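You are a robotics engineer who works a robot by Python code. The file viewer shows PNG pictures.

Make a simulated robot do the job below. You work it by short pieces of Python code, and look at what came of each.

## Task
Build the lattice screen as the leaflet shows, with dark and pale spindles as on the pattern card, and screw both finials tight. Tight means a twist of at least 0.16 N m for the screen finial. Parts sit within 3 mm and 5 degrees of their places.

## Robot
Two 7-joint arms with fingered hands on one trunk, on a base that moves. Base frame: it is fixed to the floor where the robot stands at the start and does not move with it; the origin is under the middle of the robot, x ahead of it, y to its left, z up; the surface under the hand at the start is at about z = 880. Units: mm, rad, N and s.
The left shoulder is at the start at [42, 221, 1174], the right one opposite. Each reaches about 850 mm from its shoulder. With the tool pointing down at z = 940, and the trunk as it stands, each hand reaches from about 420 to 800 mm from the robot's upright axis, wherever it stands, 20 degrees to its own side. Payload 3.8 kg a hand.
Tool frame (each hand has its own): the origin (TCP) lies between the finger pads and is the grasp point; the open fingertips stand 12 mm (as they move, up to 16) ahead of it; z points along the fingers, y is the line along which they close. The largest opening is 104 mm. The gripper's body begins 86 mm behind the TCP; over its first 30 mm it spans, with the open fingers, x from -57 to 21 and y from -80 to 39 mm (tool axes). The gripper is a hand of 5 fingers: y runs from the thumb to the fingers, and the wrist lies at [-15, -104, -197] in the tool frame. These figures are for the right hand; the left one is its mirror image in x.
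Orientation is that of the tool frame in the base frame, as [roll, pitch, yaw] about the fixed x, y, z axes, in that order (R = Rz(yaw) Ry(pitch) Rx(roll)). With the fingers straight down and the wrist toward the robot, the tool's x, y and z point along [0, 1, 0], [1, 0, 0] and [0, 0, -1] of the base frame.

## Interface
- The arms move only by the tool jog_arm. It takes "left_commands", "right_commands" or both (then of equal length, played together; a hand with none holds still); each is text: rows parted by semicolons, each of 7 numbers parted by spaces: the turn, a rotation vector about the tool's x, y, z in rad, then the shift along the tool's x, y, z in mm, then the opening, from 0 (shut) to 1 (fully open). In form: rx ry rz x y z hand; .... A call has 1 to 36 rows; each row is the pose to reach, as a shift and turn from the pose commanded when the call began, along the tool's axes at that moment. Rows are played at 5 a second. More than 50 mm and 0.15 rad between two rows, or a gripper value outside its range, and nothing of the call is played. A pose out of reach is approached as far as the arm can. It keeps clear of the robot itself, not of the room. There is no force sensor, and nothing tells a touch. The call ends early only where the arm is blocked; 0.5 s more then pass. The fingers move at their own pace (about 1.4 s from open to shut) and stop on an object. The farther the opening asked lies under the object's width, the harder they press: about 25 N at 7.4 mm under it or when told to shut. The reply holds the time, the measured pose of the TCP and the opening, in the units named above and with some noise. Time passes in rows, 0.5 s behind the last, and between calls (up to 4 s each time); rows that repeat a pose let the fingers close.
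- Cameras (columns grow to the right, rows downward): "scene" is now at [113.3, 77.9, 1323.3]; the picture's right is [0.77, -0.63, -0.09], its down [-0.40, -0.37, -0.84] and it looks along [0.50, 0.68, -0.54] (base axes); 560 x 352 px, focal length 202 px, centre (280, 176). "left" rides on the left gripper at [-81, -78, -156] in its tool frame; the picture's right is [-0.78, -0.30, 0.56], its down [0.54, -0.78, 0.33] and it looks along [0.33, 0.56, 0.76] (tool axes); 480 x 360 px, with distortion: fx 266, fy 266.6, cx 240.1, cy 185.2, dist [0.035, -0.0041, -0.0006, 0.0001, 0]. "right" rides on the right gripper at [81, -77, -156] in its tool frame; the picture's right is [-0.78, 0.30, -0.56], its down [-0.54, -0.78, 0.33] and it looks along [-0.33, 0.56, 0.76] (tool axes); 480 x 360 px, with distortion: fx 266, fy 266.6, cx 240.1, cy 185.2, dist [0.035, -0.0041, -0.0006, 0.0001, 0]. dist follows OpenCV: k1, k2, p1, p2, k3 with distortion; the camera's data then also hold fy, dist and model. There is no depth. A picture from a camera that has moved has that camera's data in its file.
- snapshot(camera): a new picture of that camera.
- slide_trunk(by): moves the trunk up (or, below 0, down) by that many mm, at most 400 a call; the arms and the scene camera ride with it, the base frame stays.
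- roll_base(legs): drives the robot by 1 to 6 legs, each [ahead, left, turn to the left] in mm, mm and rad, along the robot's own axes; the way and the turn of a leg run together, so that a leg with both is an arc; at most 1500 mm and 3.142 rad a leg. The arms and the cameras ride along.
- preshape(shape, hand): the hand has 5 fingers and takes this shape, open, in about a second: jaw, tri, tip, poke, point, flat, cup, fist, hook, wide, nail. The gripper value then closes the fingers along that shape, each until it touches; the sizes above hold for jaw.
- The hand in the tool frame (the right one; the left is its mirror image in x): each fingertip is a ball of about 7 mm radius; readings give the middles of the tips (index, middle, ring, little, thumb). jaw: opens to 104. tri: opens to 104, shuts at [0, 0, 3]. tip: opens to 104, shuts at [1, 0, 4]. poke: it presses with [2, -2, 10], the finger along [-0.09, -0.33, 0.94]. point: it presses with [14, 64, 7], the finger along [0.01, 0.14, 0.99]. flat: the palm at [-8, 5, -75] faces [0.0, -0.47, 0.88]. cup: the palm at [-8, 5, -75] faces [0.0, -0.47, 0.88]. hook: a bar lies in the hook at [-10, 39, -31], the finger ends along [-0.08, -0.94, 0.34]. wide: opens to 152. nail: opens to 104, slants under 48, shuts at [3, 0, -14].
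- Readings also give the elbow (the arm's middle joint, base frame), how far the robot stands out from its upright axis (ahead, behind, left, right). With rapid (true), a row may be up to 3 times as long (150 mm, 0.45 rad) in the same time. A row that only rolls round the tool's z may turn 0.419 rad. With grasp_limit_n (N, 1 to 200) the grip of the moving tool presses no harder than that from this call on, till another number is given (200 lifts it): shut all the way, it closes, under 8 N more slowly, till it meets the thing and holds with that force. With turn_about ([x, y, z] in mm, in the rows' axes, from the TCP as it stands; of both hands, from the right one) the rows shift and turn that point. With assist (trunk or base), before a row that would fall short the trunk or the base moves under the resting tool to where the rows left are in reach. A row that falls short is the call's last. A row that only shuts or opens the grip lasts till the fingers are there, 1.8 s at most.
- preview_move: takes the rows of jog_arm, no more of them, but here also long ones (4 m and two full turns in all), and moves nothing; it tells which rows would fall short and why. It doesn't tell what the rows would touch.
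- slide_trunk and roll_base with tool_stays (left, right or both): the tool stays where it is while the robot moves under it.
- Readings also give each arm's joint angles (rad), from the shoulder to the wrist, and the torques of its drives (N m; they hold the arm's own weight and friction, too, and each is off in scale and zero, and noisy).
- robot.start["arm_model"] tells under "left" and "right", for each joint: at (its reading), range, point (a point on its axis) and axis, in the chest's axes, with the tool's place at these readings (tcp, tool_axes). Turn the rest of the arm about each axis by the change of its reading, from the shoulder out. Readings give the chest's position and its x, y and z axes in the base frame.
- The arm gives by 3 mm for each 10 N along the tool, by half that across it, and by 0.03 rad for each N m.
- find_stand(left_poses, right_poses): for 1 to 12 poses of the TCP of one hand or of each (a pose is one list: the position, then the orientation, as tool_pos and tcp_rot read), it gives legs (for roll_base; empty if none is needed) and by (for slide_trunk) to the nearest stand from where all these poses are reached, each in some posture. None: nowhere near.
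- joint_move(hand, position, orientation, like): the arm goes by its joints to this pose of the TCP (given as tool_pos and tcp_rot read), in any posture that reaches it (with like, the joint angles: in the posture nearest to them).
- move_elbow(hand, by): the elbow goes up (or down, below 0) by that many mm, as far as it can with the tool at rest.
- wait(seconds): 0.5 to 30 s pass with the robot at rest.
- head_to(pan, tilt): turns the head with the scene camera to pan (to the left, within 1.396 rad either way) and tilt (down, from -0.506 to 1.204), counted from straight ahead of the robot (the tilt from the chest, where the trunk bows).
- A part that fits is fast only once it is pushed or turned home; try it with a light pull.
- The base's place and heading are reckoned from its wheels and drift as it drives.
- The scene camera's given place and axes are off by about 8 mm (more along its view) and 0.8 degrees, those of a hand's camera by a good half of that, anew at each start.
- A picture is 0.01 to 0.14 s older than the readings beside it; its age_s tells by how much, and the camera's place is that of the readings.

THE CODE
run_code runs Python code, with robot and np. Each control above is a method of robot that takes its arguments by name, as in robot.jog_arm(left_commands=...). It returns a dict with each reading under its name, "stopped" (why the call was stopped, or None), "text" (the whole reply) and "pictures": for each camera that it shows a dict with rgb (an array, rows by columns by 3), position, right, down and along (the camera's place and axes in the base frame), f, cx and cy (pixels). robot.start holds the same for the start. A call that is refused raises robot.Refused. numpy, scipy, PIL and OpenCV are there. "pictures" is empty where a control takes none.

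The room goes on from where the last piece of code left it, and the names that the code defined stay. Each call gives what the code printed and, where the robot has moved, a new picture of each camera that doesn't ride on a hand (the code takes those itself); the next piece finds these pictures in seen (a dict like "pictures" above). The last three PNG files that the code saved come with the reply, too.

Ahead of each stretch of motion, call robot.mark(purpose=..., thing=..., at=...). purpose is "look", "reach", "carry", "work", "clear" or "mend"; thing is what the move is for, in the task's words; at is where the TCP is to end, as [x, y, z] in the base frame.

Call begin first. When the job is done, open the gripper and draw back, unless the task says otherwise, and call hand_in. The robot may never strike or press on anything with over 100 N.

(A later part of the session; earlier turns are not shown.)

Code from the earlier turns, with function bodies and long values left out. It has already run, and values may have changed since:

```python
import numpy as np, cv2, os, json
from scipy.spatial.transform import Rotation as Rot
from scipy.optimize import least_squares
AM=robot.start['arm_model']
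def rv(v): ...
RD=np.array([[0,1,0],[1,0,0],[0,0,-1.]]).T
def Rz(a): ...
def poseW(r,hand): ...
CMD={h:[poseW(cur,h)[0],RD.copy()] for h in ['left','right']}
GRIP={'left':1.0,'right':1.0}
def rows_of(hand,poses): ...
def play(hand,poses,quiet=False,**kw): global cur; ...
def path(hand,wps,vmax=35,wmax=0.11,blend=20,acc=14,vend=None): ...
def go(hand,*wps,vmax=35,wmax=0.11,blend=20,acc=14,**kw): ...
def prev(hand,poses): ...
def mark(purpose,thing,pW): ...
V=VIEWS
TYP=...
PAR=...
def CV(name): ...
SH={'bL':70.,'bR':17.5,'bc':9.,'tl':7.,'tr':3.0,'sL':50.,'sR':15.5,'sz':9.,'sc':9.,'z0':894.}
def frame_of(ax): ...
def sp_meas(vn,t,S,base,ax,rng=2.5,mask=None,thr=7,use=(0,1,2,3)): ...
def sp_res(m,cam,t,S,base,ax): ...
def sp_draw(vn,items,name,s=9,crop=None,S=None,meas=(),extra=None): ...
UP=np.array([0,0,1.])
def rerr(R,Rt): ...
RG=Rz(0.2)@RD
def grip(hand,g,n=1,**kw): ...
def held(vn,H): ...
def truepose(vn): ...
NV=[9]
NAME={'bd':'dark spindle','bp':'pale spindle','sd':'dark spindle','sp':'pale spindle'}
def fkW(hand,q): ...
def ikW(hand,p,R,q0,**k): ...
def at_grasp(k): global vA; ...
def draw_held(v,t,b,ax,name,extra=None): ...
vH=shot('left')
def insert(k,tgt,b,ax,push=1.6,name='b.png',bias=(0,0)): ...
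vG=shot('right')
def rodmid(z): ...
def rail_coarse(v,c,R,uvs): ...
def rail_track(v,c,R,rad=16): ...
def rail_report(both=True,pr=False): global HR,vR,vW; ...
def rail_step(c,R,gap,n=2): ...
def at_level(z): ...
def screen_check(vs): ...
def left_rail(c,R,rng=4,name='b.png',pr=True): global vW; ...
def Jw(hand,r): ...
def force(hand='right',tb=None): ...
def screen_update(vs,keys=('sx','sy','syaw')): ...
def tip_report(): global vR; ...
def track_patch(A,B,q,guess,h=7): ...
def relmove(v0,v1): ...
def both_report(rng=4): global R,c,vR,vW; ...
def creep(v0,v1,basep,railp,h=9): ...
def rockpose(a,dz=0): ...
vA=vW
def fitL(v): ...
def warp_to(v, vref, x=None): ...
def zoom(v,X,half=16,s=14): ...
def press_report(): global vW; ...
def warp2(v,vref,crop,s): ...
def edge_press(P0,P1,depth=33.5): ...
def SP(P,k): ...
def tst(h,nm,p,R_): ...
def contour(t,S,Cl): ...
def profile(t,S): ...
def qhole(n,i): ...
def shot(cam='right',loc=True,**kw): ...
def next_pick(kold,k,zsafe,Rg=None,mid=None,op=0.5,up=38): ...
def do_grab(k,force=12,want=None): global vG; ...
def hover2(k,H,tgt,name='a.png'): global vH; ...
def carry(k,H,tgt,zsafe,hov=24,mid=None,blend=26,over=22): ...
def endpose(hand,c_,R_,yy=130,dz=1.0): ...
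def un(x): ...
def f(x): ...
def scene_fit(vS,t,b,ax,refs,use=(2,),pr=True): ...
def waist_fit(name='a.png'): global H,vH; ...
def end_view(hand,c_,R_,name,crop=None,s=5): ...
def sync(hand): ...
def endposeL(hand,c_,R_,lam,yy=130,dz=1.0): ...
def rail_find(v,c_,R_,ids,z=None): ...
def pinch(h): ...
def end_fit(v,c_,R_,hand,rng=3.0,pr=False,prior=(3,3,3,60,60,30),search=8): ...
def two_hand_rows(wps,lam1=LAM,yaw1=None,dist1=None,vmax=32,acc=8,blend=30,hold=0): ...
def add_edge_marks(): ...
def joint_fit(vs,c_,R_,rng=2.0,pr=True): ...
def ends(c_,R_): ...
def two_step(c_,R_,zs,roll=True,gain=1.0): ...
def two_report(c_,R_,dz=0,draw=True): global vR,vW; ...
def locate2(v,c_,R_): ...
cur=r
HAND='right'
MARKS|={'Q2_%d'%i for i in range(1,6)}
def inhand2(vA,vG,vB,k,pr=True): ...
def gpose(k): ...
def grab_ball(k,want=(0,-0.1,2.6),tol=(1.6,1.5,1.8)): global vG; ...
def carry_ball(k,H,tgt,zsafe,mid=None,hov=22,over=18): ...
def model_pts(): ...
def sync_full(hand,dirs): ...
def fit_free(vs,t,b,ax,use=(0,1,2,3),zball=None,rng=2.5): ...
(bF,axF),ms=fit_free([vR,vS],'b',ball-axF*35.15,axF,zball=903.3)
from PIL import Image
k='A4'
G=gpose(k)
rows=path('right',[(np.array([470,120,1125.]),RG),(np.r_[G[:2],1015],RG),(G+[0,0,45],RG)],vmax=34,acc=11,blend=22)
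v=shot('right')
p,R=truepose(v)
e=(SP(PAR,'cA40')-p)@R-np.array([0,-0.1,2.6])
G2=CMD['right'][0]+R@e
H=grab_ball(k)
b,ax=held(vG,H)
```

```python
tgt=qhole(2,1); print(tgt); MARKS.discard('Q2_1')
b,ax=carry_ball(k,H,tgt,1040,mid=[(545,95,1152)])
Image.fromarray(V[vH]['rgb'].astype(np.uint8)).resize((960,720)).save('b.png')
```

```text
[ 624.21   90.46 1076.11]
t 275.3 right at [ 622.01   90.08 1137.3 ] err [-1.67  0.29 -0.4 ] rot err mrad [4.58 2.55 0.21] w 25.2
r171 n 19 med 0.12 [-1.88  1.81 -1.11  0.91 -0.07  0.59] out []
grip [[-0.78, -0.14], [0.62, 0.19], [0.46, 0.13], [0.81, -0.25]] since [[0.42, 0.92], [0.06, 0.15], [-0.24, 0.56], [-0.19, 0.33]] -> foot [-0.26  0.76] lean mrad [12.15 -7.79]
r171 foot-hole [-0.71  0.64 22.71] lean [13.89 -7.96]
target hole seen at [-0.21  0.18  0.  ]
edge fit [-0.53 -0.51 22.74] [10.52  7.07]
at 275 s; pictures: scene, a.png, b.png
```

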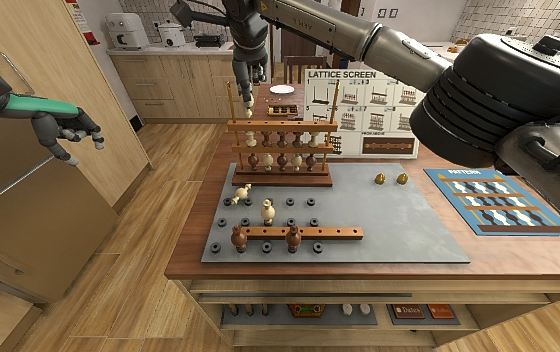

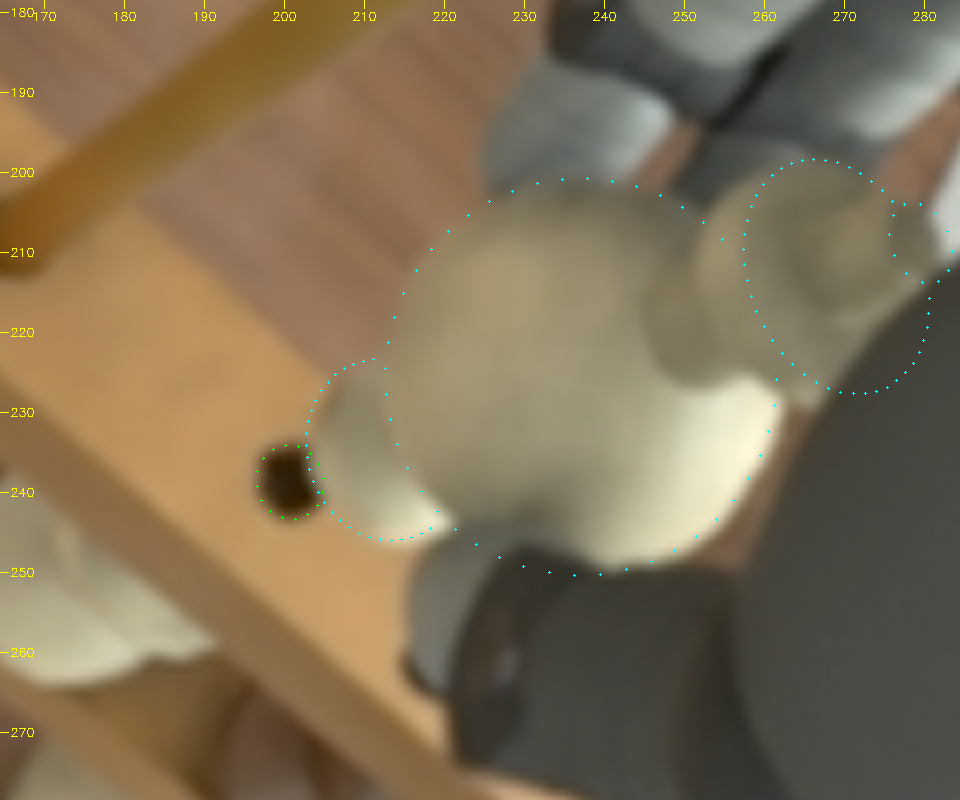

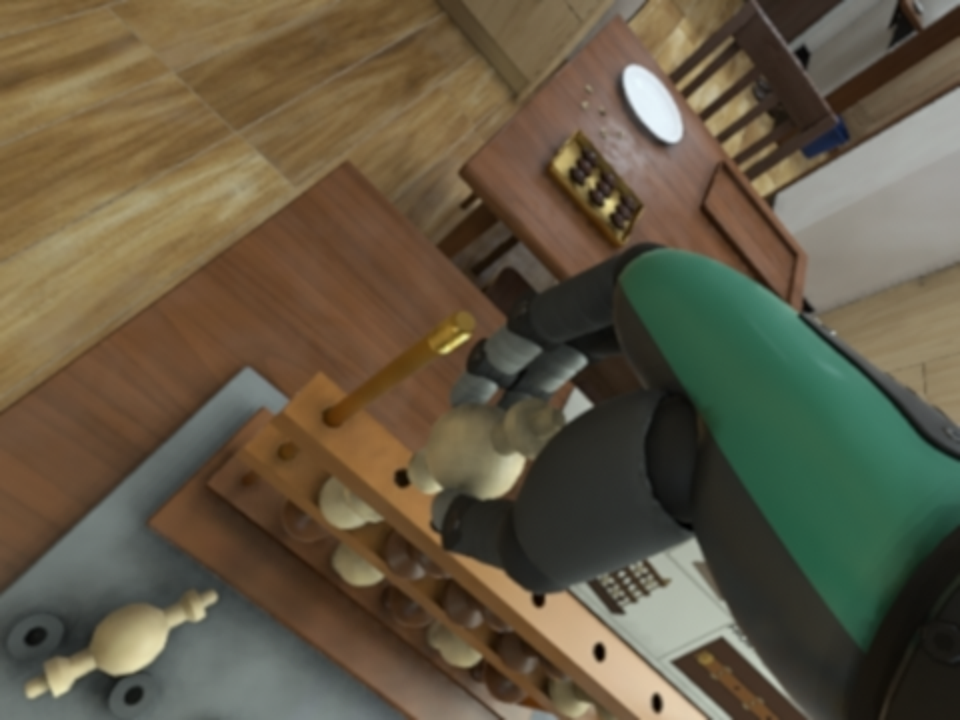

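```python
e=insert(k,tgt,b,ax,bias=(-0.1,0.1))
Image.fromarray(V['r%d'%(NV[0]-1)]['rgb'].astype(np.uint8)).resize((960,720)).save('c.png')
```

```text
t 276.9 right at [ 623.68   90.86 1114.9 ] err [-0.04  1.02  1.52] rot err mrad [ 5.1  -0.72  0.22] w 25.2
r172 n 18 med 0.08 [-1.18 -0.63 -1.97  1.28  0.1  -0.41] out []
r172 foot-hole rigid [ 1.34  0.5  -0.71] refit [ 1.57 -0.03 -0.47] lean [-6.81  4.64]
at 277 s; pictures: scene, b.png, c.png
```

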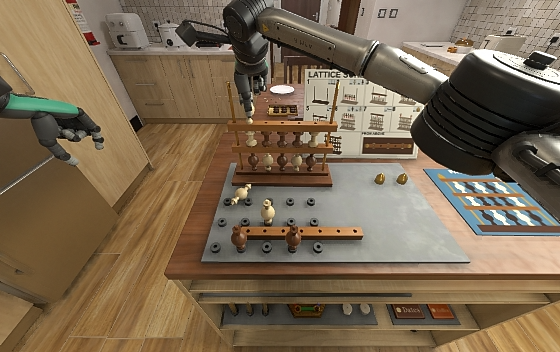

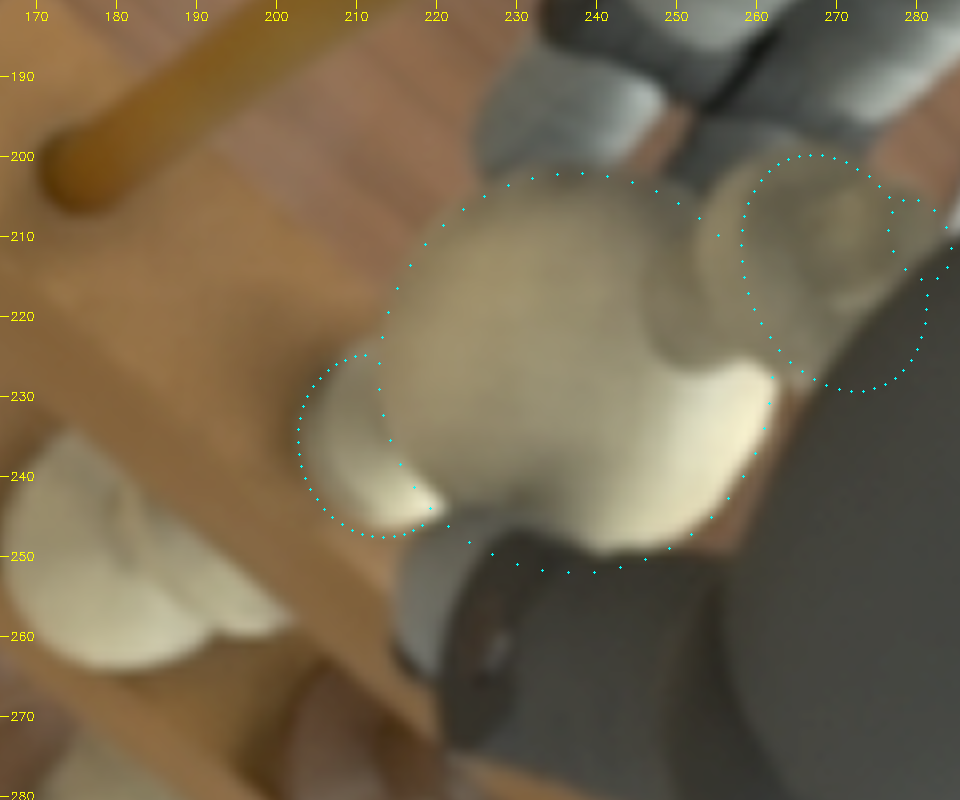

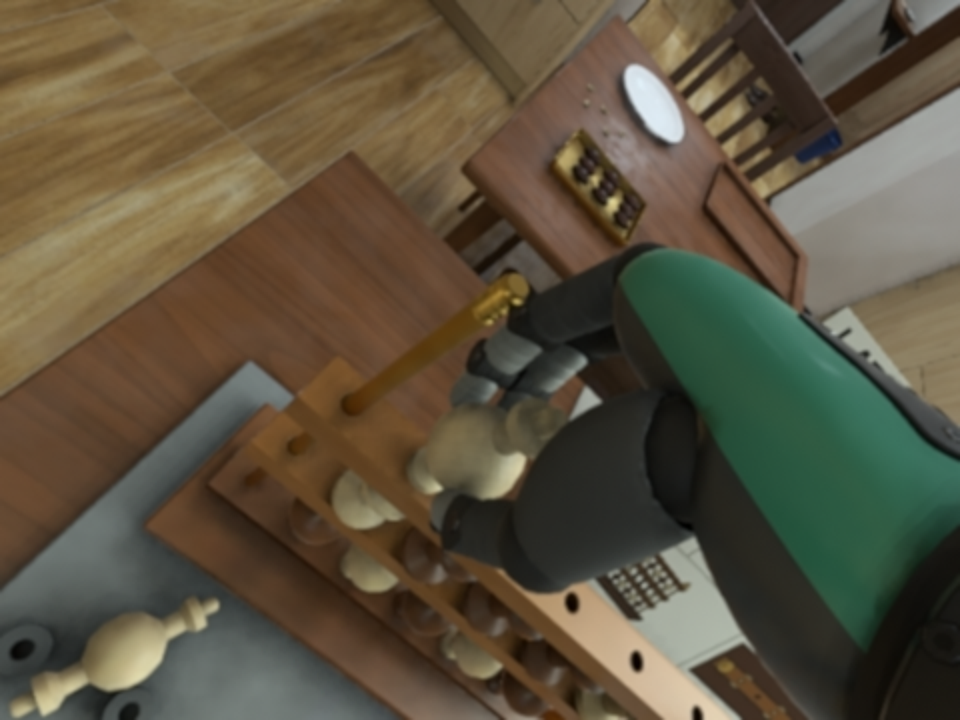

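```python
zu=CMD['right'][0][2]+70
d=next_pick('A4','A3',1025,mid=[(540,92,zu)],op=0.5,up=70); k='A3'
Image.fromarray(V[vA]['rgb'].astype(np.uint8)).resize((960,720)).save('b.png')
```

```text
t 283.1 right at [370.24  94.23 935.2 ] err [ 1.4  -0.31 -1.43] rot err mrad [ 3.61  2.35 -2.79] w 51.6
r173 n 24 med 0.08 [-0.47 -1.61 -1.4  -0.13  0.32  0.25] out []
A3 in tool [-1.02 -2.17  2.79] track [ 0.72  0.85 -1.41] seen
[[8.0, 33.2, 4.1], [-8.1, 32.7, 4.0], [-1.0, -34.1, 3.0]]
at 283 s; pictures: scene, a.png, b.png
```

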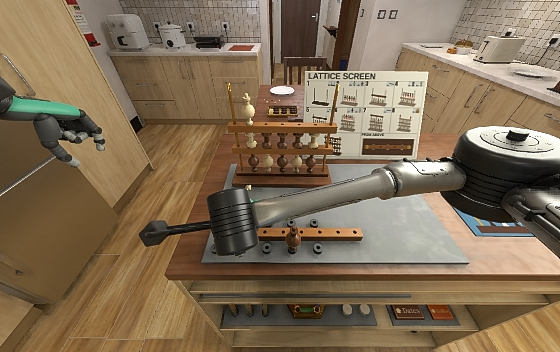

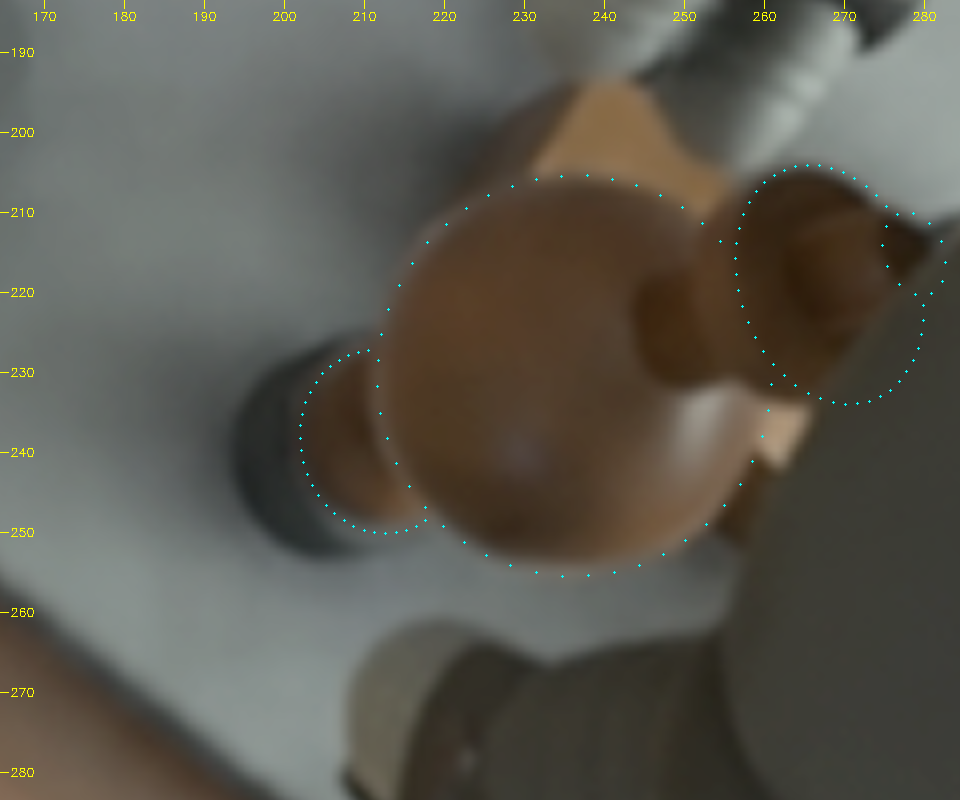

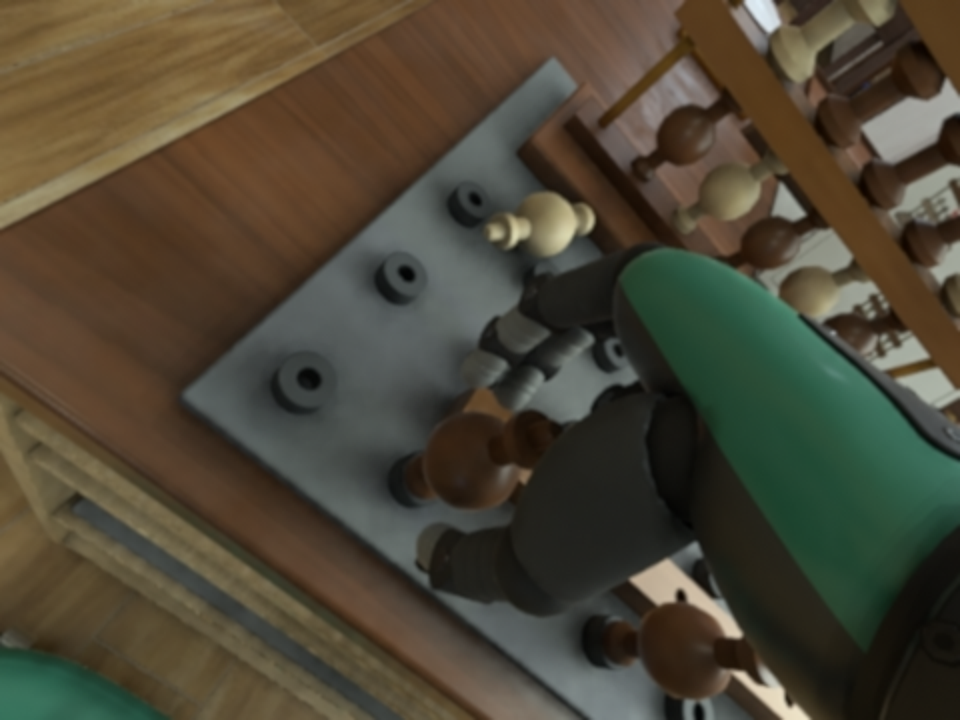

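```python
H=grab_ball(k); b,ax=held(vG,H); print(b,ax)
assert np.hypot(*ax[:2])<0.06
tgt=qhole(2,2); MARKS.discard('Q2_2'); MARKS.add('hA4')
b,ax=carry_ball(k,H,tgt,1040,mid=[(545,46,1152)])
```

```text
t 283.8 right at [366.19  93.48 935.4 ] err [-0.82  0.35 -1.04] rot err mrad [ 3.6   2.35 -0.79] w 51.6
r174 n 24 med 0.08 [-0.47 -0.83 -1.03 -0.29  0.33  0.67] out []
A3 in tool [-0.08  0.64  2.64] track [ 0.03  0.8  -1.37] seen
t 285.3 right at [366.16  93.39 935.4 ] err [-0.85  0.25 -1.04] rot err mrad [ 2.63  2.15 -1.79] w 27.9
[[9.3, 19.6, 3.9], [-9.3, 19.6, 3.2], [0.2, -22.2, 3.4]]
grip [[-0.36, -0.48], [-0.62, -0.47], [-0.81, -0.28], [-0.79, -0.2]] since [[0.0, 0.0], [0.0, 0.0], [0.0, 0.0], [0.0, 0.0]] -> foot [-0.38 -0.53] lean mrad [-6.44  4.16]
[367.12  93.41 897.25] [-0.01  0.    1.  ]
t 289.2 right at [ 624.06   47.37 1136.4 ] err [ 0.21  1.19 -0.89] rot err mrad [-0.66 -1.76  2.2 ] w 26.0
r176 n 18 med 0.16 [-2.01  0.29 -0.21  1.33  0.77  0.16] out []
grip [[-0.36, -0.48], [-0.62, -0.47], [-0.81, -0.28], [-0.79, -0.2]] since [[-0.47, -0.46], [0.45, -0.21], [0.29, -0.12], [0.19, -0.47]] -> foot [-0.69 -0.89] lean mrad [3.07 5.29]
r176 foot-hole [ 0.56  0.57 21.9 ] lean [ 1.86 10.82]
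edge fit [ 1.38  1.39 21.9 ] [-14.48   0.29]
at 289 s; pictures: scene, c.png, a.png
```

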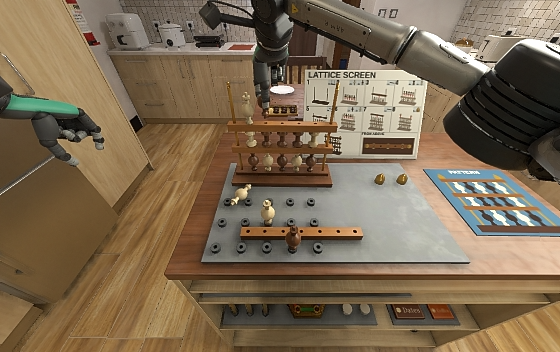

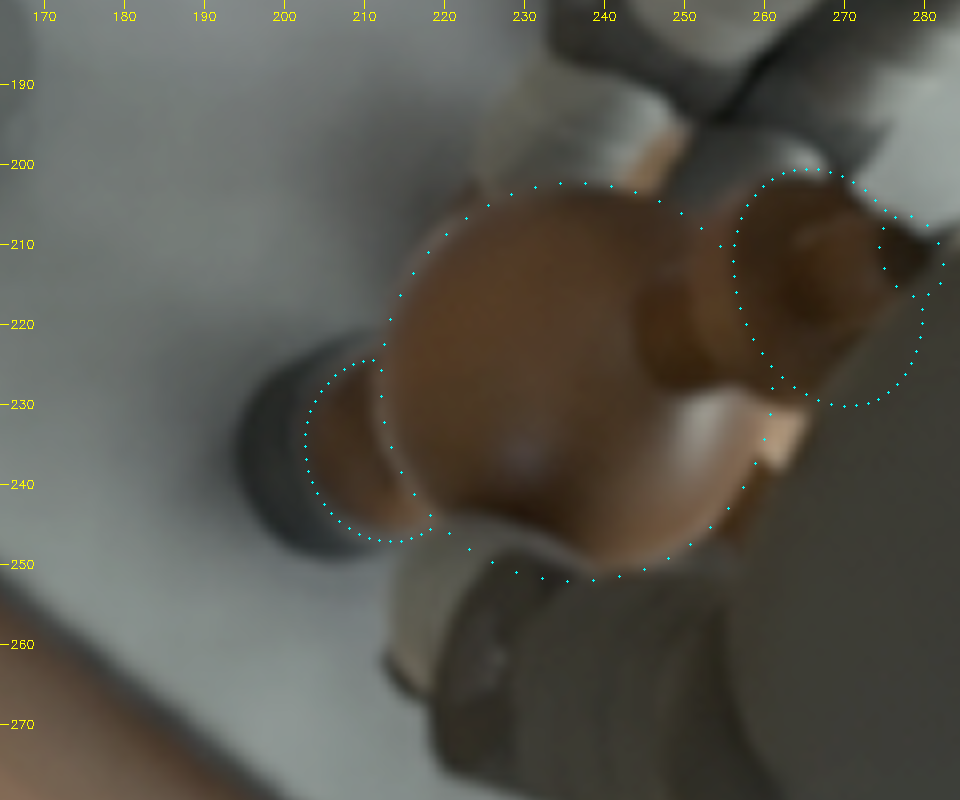

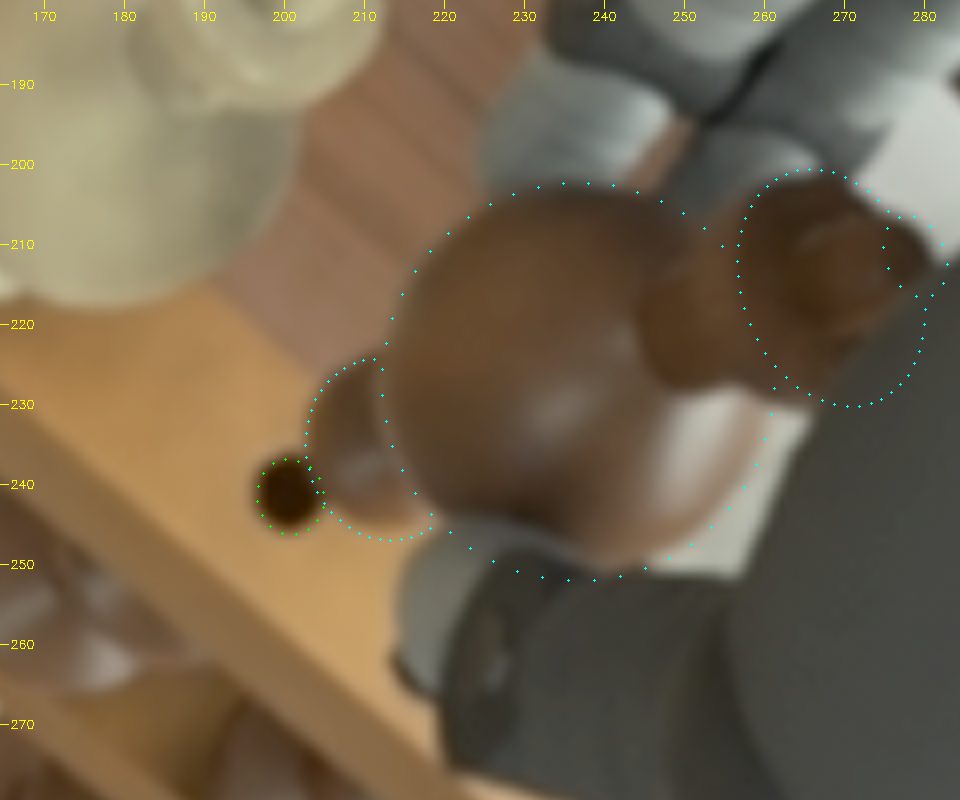

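```python
e=insert(k,tgt,b,ax)
Image.fromarray(V['r%d'%(NV[0]-1)]['rgb'].astype(np.uint8)).resize((960,720)).save('c.png')
```

```text
t 290.6 right at [ 623.07   45.68 1115.  ] err [-0.05  0.69  1.21] rot err mrad [5.29 0.58 1.22] w 26.1
r177 n 18 med 0.14 [-2.69  0.72 -1.82  0.25  0.59 -0.25] out []
r177 foot-hole rigid [-0.66 -0.38 -0.46] refit [-0.22 -0.04 -0.56] lean [-8.99 -2.27]
at 291 s; pictures: scene, b.png, c.png
```

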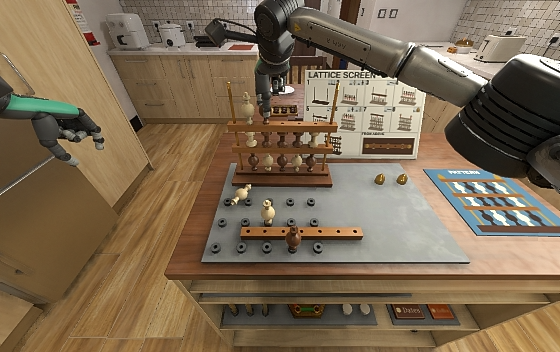

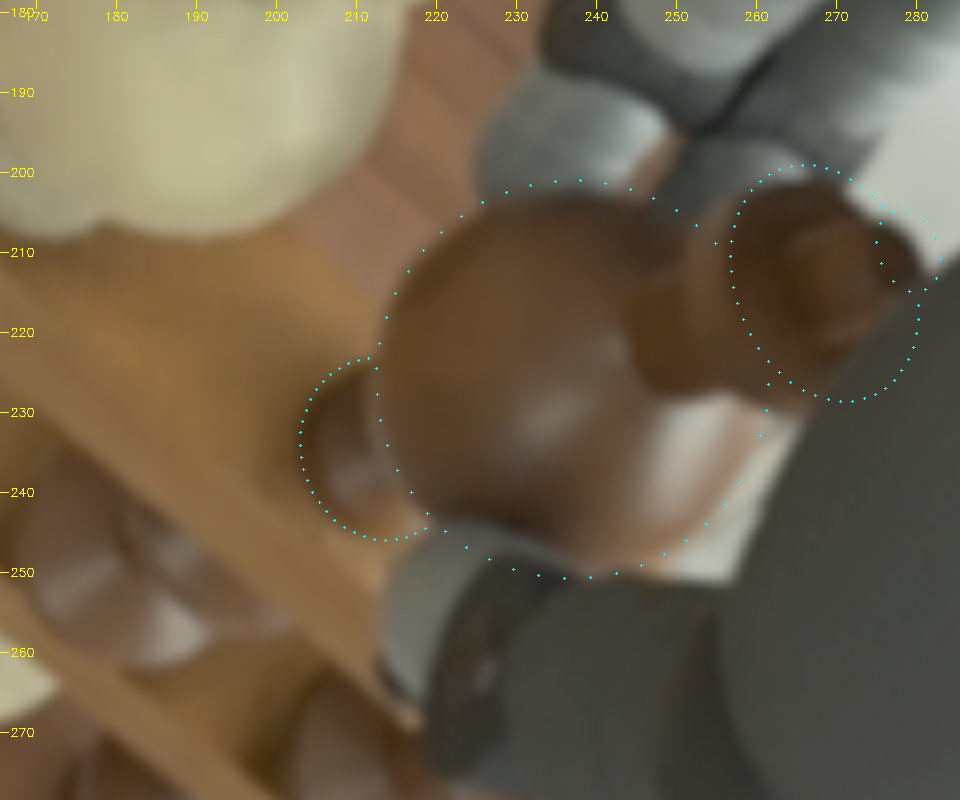

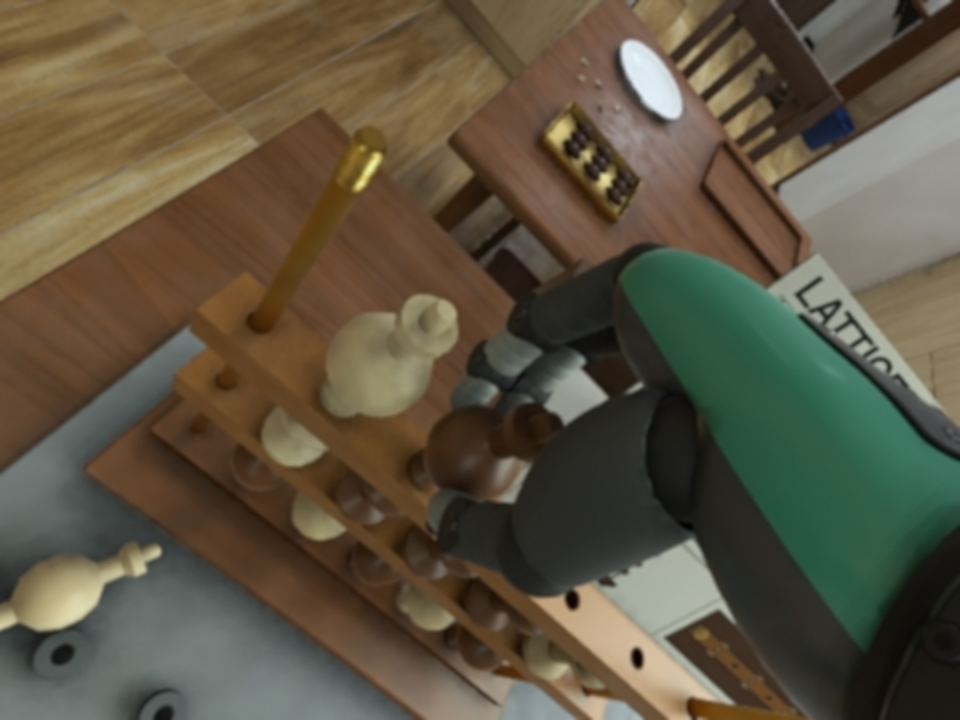

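```python
print('old',bF+axF*SH['bL']/2,axF)
(bF2,axF2),ms=fit_free(['r171','r172','r173','r174'],'b',bF,axF,zball=903.0)
print('new',bF2+axF2*SH['bL']/2,axF2); print({k_:round(v_,2) for k_,v_ in SH.items() if k_[0]=='b'})
(bF3,axF3),ms=fit_free(['r171','r172','r173','r174'],'b',bF,axF)
print('free z',bF3+axF3*SH['bL']/2,axF3)
sp_draw('r172',[('b',bF3,axF3)],'a.png',8); sp_draw('r173',[('b',bF3,axF3)],'b.png',8)
def Rlean(yaw,lean):
    # fingers down, yaw about vertical; lean>0: tool x rises, fingers point toward tool +x side
    return Rz(yaw)@RD@rv(np.array([0,lean,0]))
R_=Rlean(0,0.9); print(R_.T)
print(np.array(AM['right']['range']))
```

```text
old [527.08 118.62 904.22] [-0.88  0.47  0.02]
new [526.84 118.67 904.16] [-0.88  0.47  0.01]
{'bL': 70.3, 'bR': 17.15, 'bc': np.float64(9.08)}
free z [526.84 118.67 904.17] [-0.88  0.47  0.01]
[[ 0.    0.62  0.78]
 [ 1.    0.    0.  ]
 [ 0.    0.78 -0.62]]
[[-1.15  2.97]
 [-0.4   2.57]
 [-2.57  2.57]
 [ 0.03  2.51]
 [-2.86  2.86]
 [-2.01  2.01]
 [-3.    3.  ]]
at 291 s; pictures: a.png, b.png
```

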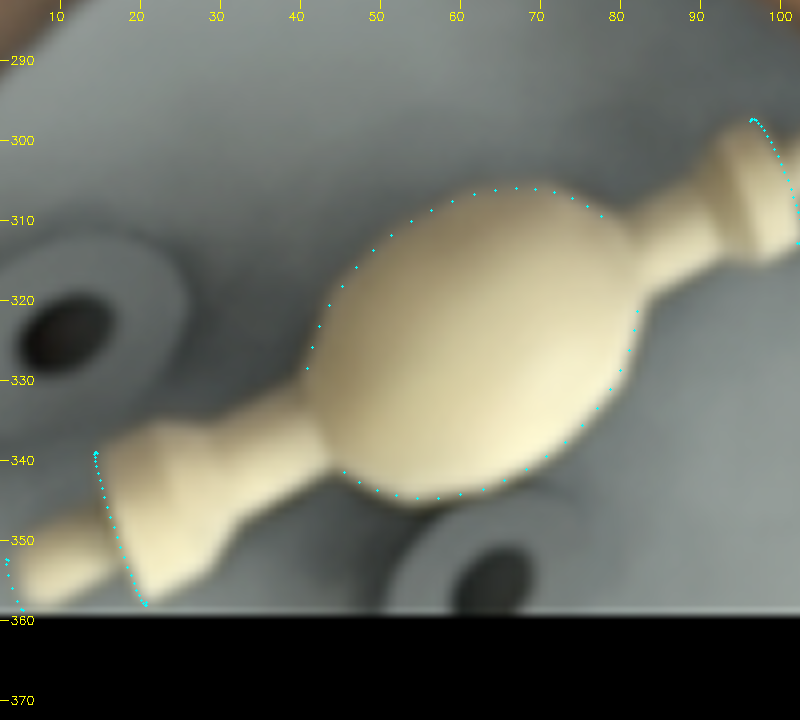

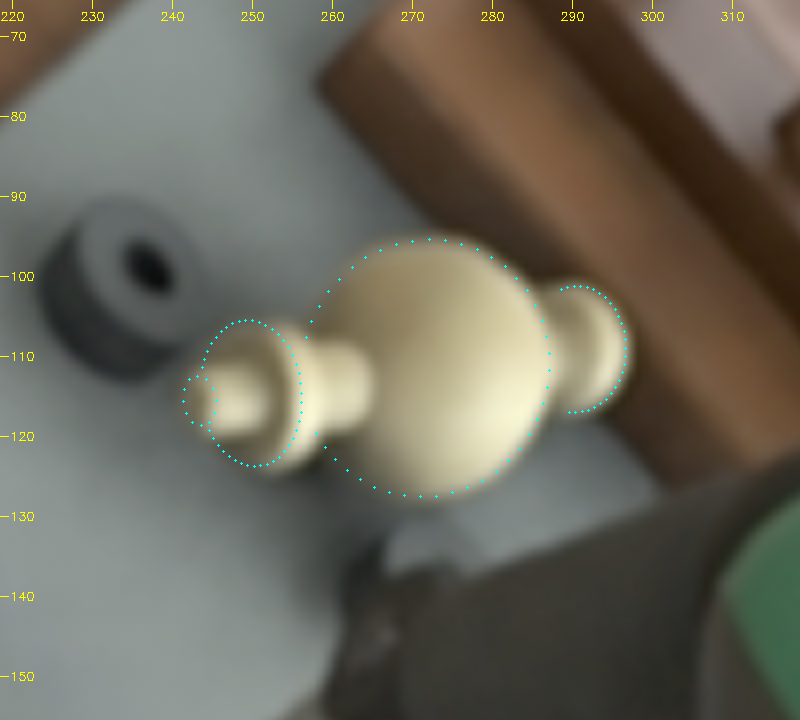

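```python
bF,axF=bF3,axF3; cF=bF+axF*SH['bL']/2
yawF=np.arctan2(-axF[0],axF[1]); print('yaw',yawF)
def prevlong(hand,wps,g=0.5):
    return robot.preview_move(**{hand+'_commands':rows_of(hand,[(np.array(p_,float),R_,g) for p_,R_ in wps])})['text']
q0=np.array(cur['right_joint angles']); print(q0)
def chain(wps,q,hand='right',n=6):
    p0,R0=fkW(hand,q)[:2]; out=[]
    for p1,R1 in wps:
        w=Rot.from_matrix(R1@R0.T).as_rotvec()
        for s in np.linspace(0,1,n+1)[1:]:
            q,ep,er,mg=ikW(hand,p0+(np.array(p1)-p0)*s,rv(w*s)@R0,q,iters=40)
        out.append((q.copy(),ep,er,mg)); p0,R0=np.array(p1,float),R1
    return out
p0=CMD['right'][0]
for lp in (-0.55,-0.67,-0.8):
  for yp in (-0.4,-0.7):
    Rp=Rlean(yawF,lp); Rq=Rlean(yp,np.pi/2+lp); t3=qhole(2,3)+[0,0,35]
    wps=[(p0+[0,0,70],RG),((530,50,1184),RG),((500,112,1040),Rp),(cF+[0,0,5],Rp),((505,112,1020),Rp),((500,20,1150),Rq),(t3+[0,0,40],Rq),(t3,Rq)]
    o=chain(wps,q0)
    print(lp,yp,'pick',o[3][0].round(2),'%.1f %.3f %.2f'%o[3][1:],'place',o[7][0].round(2),'%.1f %.3f %.2f'%o[7][1:])
    print('   elbow/wrist pick',fkW('right',o[3][0])[2][[3,5]].round().tolist(),'place',fkW('right',o[7][0])[2][[3,5]].round().tolist())
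    print('   ',prevlong('right',wps)[:420].split('right fingertips')[0])
```

```text
yaw 1.0803654102890965
[ 1.8   0.17 -1.4   1.14 -1.98  1.33 -2.35]
-0.55 -0.4 pick [ 1.81  0.1  -2.03  1.59 -2.36  0.83 -2.42] 0.0 0.000 0.50 place [ 1.57  0.72 -1.43  1.78 -2.45  0.79 -0.99] 0.0 0.000 0.41
   elbow/wrist pick [[327.0, -222.0, 1221.0], [398.0, 69.0, 1085.0]] place [[274.0, -390.0, 1173.0], [459.0, -119.0, 1201.0]]
    every row is in reach

-0.55 -0.7 pick [ 1.81  0.1  -2.03  1.59 -2.36  0.83 -2.42] 0.0 0.000 0.50 place [ 1.85  0.6  -1.75  1.83 -2.58  1.07 -0.47] 0.0 0.000 0.28
   elbow/wrist pick [[327.0, -222.0, 1221.0], [398.0, 69.0, 1085.0]] place [[289.0, -361.0, 1234.0], [430.0, -65.0, 1201.0]]
    every row is in reach

-0.67 -0.4 pick [ 1.81  0.06 -2.06  1.61 -2.49  0.92 -2.36] 0.0 0.000 0.37 place [ 1.7   0.68 -1.52  1.75 -2.32  0.86 -1.07] 0.0 0.000 0.54
   elbow/wrist pick [[327.0, -211.0, 1221.0], [380.0, 79.0, 1073.0]] place [[280.0, -381.0, 1201.0], [464.0, -108.0, 1222.0]]
    every row is in reach

-0.67 -0.7 pick [ 1.81  0.06 -2.06  1.61 -2.49  0.92 -2.36] 0.0 0.000 0.37 place [ 1.9   0.56 -1.75  1.78 -2.43  1.11 -0.61] 0.0 0.000 0.43
   elbow/wrist pick [[327.0, -211.0, 1221.0], [380.0, 79.0, 1073.0]] place [[292.0, -350.0, 1248.0], [438.0, -56.0, 1222.0]]
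    every row is in reach

-0.8 -0.4 pick [ 1.81  0.   -2.1   1.62 -2.6   1.02 -2.3 ] 0.0 0.000 0.26 place [ 1.79  0.62 -1.58  1.69 -2.2   0.95 -1.17] 0.0 0.000 0.66
   elbow/wrist pick [[326.0, -196.0, 1220.0], [362.0, 88.0, 1057.0]] place [[287.0, -367.0, 1223.0], [470.0, -93.0, 1242.0]]
    every row is in reach

-0.8 -0.7 pick [ 1.81  0.   -2.1   1.62 -2.6   1.02 -2.3 ] 0.0 0.000 0.26 place [ 1.94  0.5  -1.75  1.71 -2.28  1.17 -0.75] 0.0 0.000 0.59
   elbow/wrist pick [[326.0, -196.0, 1220.0], [362.0, 88.0, 1057.0]] place [[296.0, -335.0, 1261.0], [448.0, -44.0, 1242.0]]
    every row is in reach
at 291 s; pictures: scene
```

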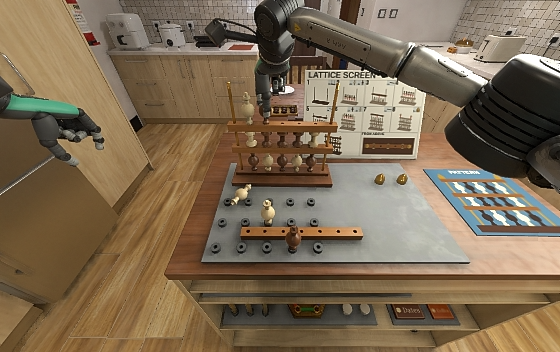

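```python
LP=-0.67; Rp=Rlean(yawF,LP); wantF=np.array([1.2,-0.1,6.1]); GF=cF-Rp@wantF; print(GF)
p0,R0=CMD['right'][0].copy(),CMD['right'][1].copy()
g0=GRIP['right']; GRIP['right']=0.5
Rmid=Rlean(0.45,-0.2)
rows=path('right',[(p0+[0,0,70],R0),((535,52,p0[2]+70),RG),((505,105,1060),Rlean(0.95,-0.58)),(np.r_[GF[:2],985],Rp),(GF+[0,0,32],Rp)],vmax=34,acc=11,blend=22); GRIP['right']=g0
t=prev('right',rows); print(len(rows),t[:200])
# clearance of a coarse hand box to the screen along the way
box=np.array([[x_,y_,z_] for x_ in (-58,24) for y_,z_ in ((60,-70),(60,-30),(42,8),(-42,8),(-68,-60),(39,-129),(-80,-129))])
for p_,R_,g_ in rows[3:]:
    Q=p_+box@R_.T; j=np.argmax(Q[:,0]); print(p_.round(),Q[j].round(),Q[:,2].min().round())
```

```text
[524.37 120.1  909.69]
20 every row is in reach
right fingertips at the last pose, as now bent (base frame): [[344.0, 713.0, 933.0], [357.0, 710.0, 945.0], [323.0, 693.0, 1010.0], [328.0, 691.0, 1020.0], [341.0, 671.0, 939.0]]
[ 607.   46. 1183.] [ 678.    1. 1253.] 1175.0
[ 575.   49. 1184.] [ 645.    4. 1253.] 1176.0
[ 544.   52. 1183.] [ 614.    7. 1213.] 1174.0
[ 532.   57. 1172.] [ 604.   18. 1206.] 1162.0
[ 529.   63. 1158.] [ 603.   33. 1197.] 1146.0
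[ 525.   69. 1144.] [ 600.   47. 1187.] 1130.0
[ 522.   75. 1130.] [ 596.   62. 1176.] 1114.0
[ 518.   81. 1115.] [ 592.   77. 1165.] 1098.0
[ 515.   87. 1101.] [ 586.   92. 1154.] 1083.0
[ 512.   93. 1087.] [ 580.   84. 1107.] 1068.0
[ 508.  100. 1073.] [ 576.   97. 1096.] 1053.0
[ 507.  106. 1055.] [ 575.  109. 1080.] 1035.0
[ 514.  112. 1025.] [ 580.  120. 1052.] 1004.0
[522. 118. 993.] [ 587.  130. 1022.] 972.0
[524. 120. 965.] [589. 133. 995.] 944.0
[524. 120. 948.] [589. 133. 978.] 927.0
[524. 120. 942.] [589. 133. 971.] 921.0
at 291 s; pictures: scene
```

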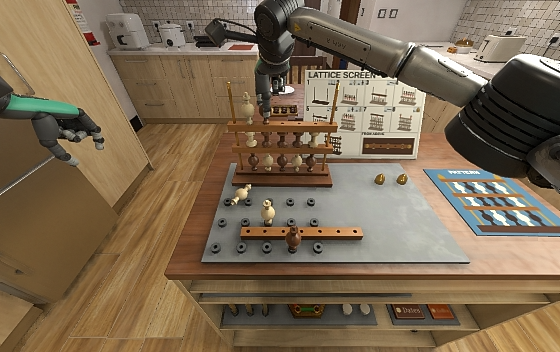

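```python
g0=GRIP['right']; GRIP['right']=0.5
rows=path('right',[(p0+[0,0,70],R0),((525,52,p0[2]+70),RG),((502,105,1060),Rlean(0.95,-0.58)),(np.r_[GF[:2],985],Rp),(GF+[0,0,32],Rp)],vmax=34,acc=11,blend=22); GRIP['right']=g0
t=prev('right',rows); assert t.startswith('every')
mark('clear',NAME['bd'],p0+[0,0,70]); grip('right',0.5,quiet=True)
mark('mend','fallen pale spindle',GF); r=play('right',rows)
if not r['stopped']:
    MARKS.add('hA3'); MARKS.discard('hC3'); MARKS.discard('hC4')
    v=shot('right'); p,R=truepose(v); print(v,p-CMD['right'][0],(cF-p)@R)
    sp_draw(v,[('b',bF,axF)],'a.png',8); Image.fromarray(V[v]['rgb'].astype(np.uint8)).resize((960,720)).save('b.png')
```

```text
t 297.7 right at [525.14 120.94 940.5 ] err [ 0.77  0.83 -1.19] rot err mrad [-1.54  3.09 -4.39] w 51.5
r178 n 9 med 0.11 [ 1.23  0.17  0.44 -0.82  0.94 -0.25] out []
r178 [-0.92  1.29 -2.68] [18.2  -0.71 30.02]
at 298 s; pictures: scene, a.png, b.png
```

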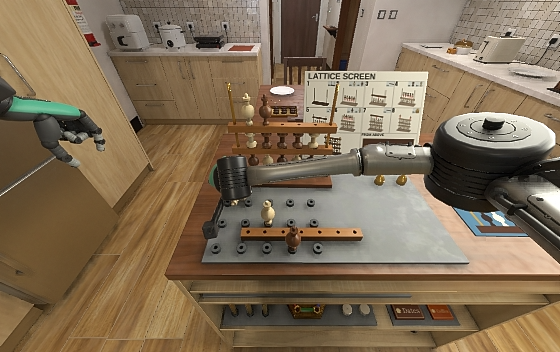

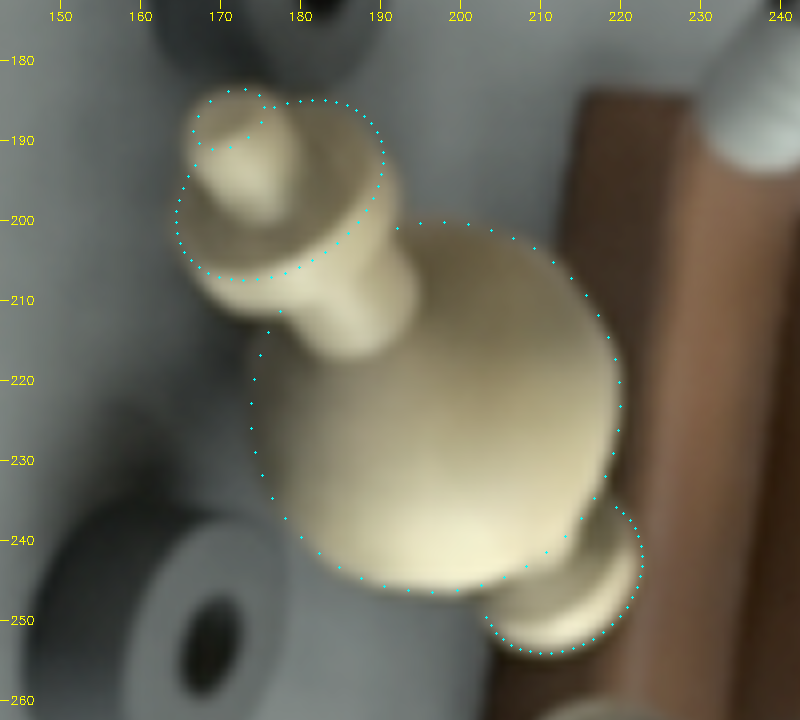

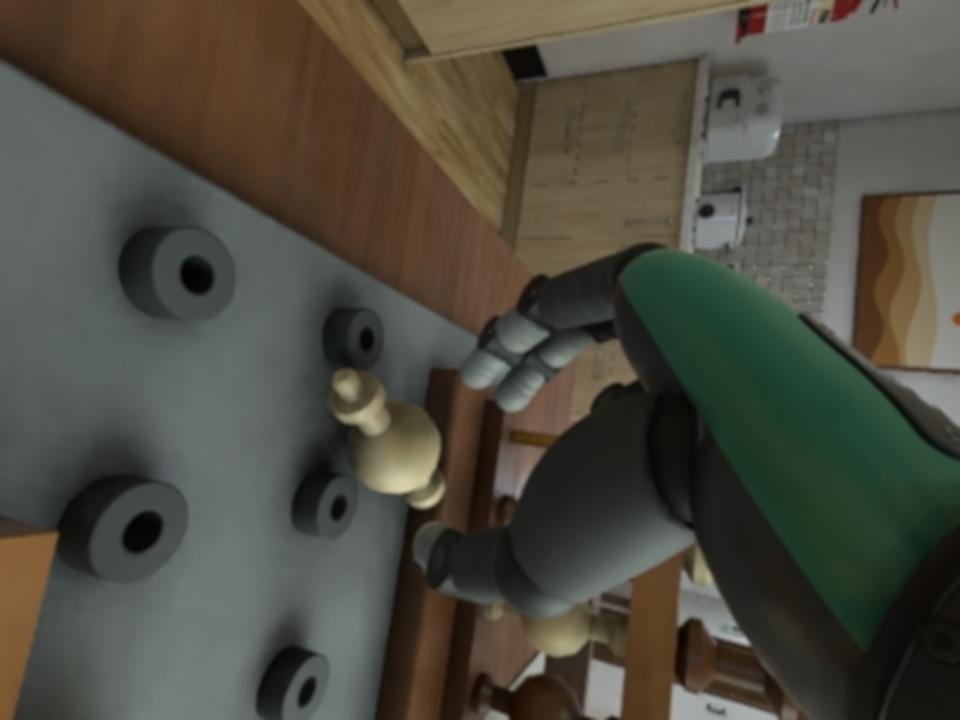

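```python
vP=v
G2=GF+[0.5,-0.9,2.2]
r=go('right',(G2,Rp),vmax=12,acc=6)
vA=shot('right'); p,R=truepose(vA)
(bF4,axF4),ms=fit_free(['r171','r172','r173','r174',vP,vA],'b',bF,axF); cF4=bF4+axF4*SH['bL']/2; print(cF4,axF4)
print(vA,p-CMD['right'][0],'ball in tool',(cF4-p)@R,'axis',axF4@R)
print([ (p+R@np.array(cur['right_fingertips'][i])).round(1) for i in (0,1,4)])
sp_draw(vA,[('b',bF4,axF4)],'a.png',8); Image.fromarray(V[vA]['rgb'].astype(np.uint8)).resize((960,720)).save('b.png')
```

```text
t 298.9 right at [525.85 119.39 911.  ] err [ 0.98  0.19 -0.89] rot err mrad [-1.54  3.09 -4.39] w 51.5
r179 n 7 med 0.10 [ 1.29  0.16  0.75 -1.91  1.29 -0.04] out []
[526.88 118.7  903.78] [-0.88  0.47  0.01]
r179 [-0.41  0.92 -2.17] ball in tool [ 1.48 -0.08  6.41] axis [ 0.78 -0.01 -0.62]
[array([536. , 151. , 901.4]), array([548.3, 144.4, 911.4]), array([510. ,  89.7, 907.3])]
at 299 s; pictures: scene, a.png, b.png
```

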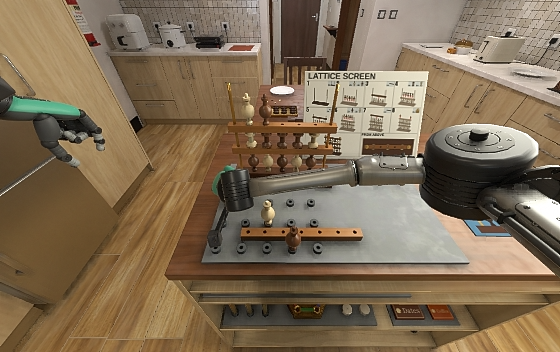

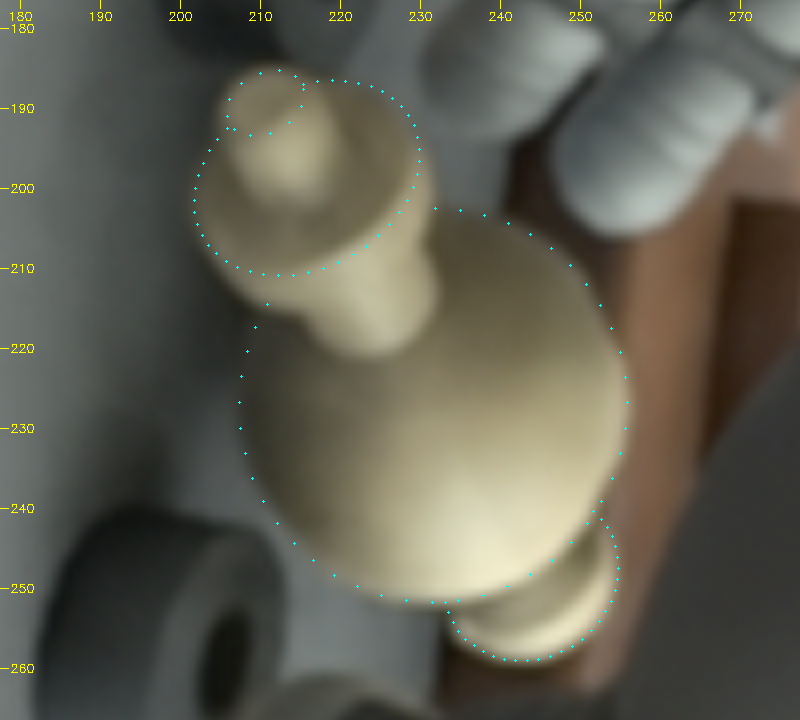

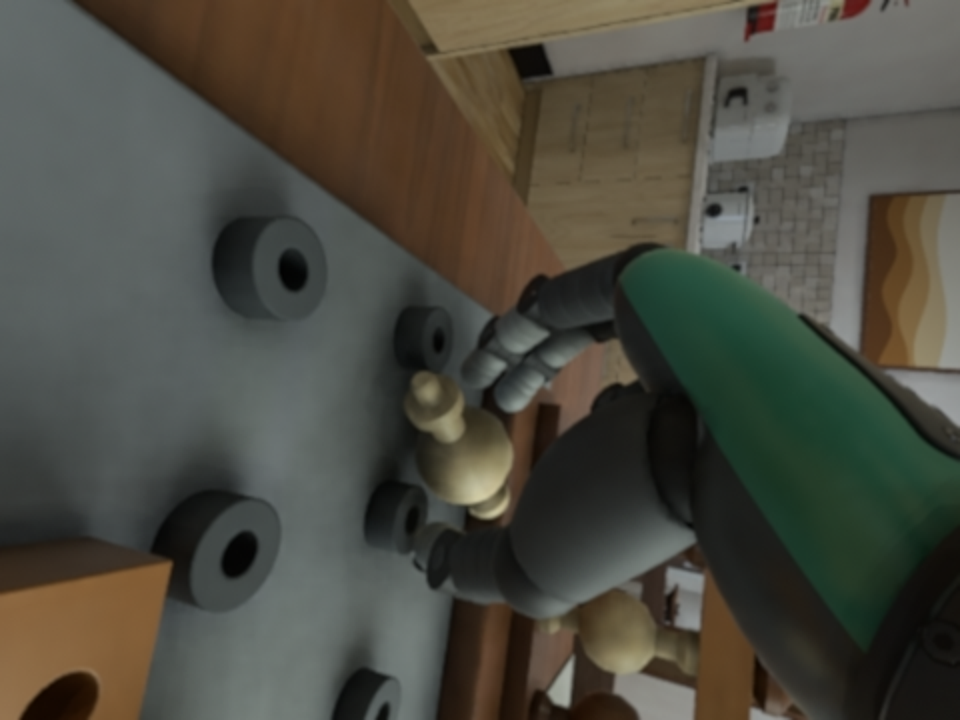

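```python
r=grip('right',0.0,grasp_limit_n=12); print([cur['right_fingertips'][i] for i in (0,1,4)])
vG=shot('right',pr=False); p,R=truepose(vG)
def fit_one(v,b,ax,sdepth=0.3,rng=2.5,mask=None,its=4,depth=None):
    """fit a held ball spindle in one view; the ball's depth along the view ray is held by a prior"""
    F=frame_of(ax); L2=SH['bL']/2; c0=b+ax*L2; u=c0-CV(v)['position']; u/=np.linalg.norm(u)
    def pose(x): a=F@np.array([x[3]/50,x[4]/50,1]); a/=np.linalg.norm(a); return c0+x[:3]-a*L2,a
    x=np.zeros(5)
    for it in range(its):
        m=sp_meas(v,'b',SH,*pose(x),rng=rng if it<its-2 else 1.5,mask=mask,use=(0,1,2,3))
        def f(x):
            b_,a_=pose(x); return np.concatenate([sp_res(m,CV(v),'b',SH,b_,a_)*m['w']/0.4,[x[:3]@u/sdepth],x/10])
        x=least_squares(f,x+1e-6,loss='cauchy',f_scale=1.0).x
    return pose(x),m
(b0,a0),m0=fit_one(vA,bF4,axF4,0.1); print('before',b0+a0*SH['bL']/2-cF4,a0-axF4)
(b1,a1),m1=fit_one(vG,bF4,axF4,0.1,rng=4,its=6); c1=b1+a1*SH['bL']/2; print('after',c1-cF4,a1-axF4,'in tool',(c1-p)@R,a1@R)
sp_draw(vG,[('b',b1,a1)],'a.png',8,meas=[m1])
```

```text
t 301.0 right at [523.76 121.21 913.3 ] err [-1.11  2.01  1.41] rot err mrad [ 0.54  1.98 -4.53] w 21.3
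[[9.7, 10.7, 4.3], [-9.0, 14.3, 3.6], [0.2, -26.9, 2.4]]
before [-0.06  0.01 -0.11] [-0. -0.  0.]
after [ 0.1   2.91 -0.01] [0.01 0.01 0.01] in tool [2.45 2.13 6.46] [ 0.78  0.01 -0.63]
at 301 s; pictures: scene, a.png
```

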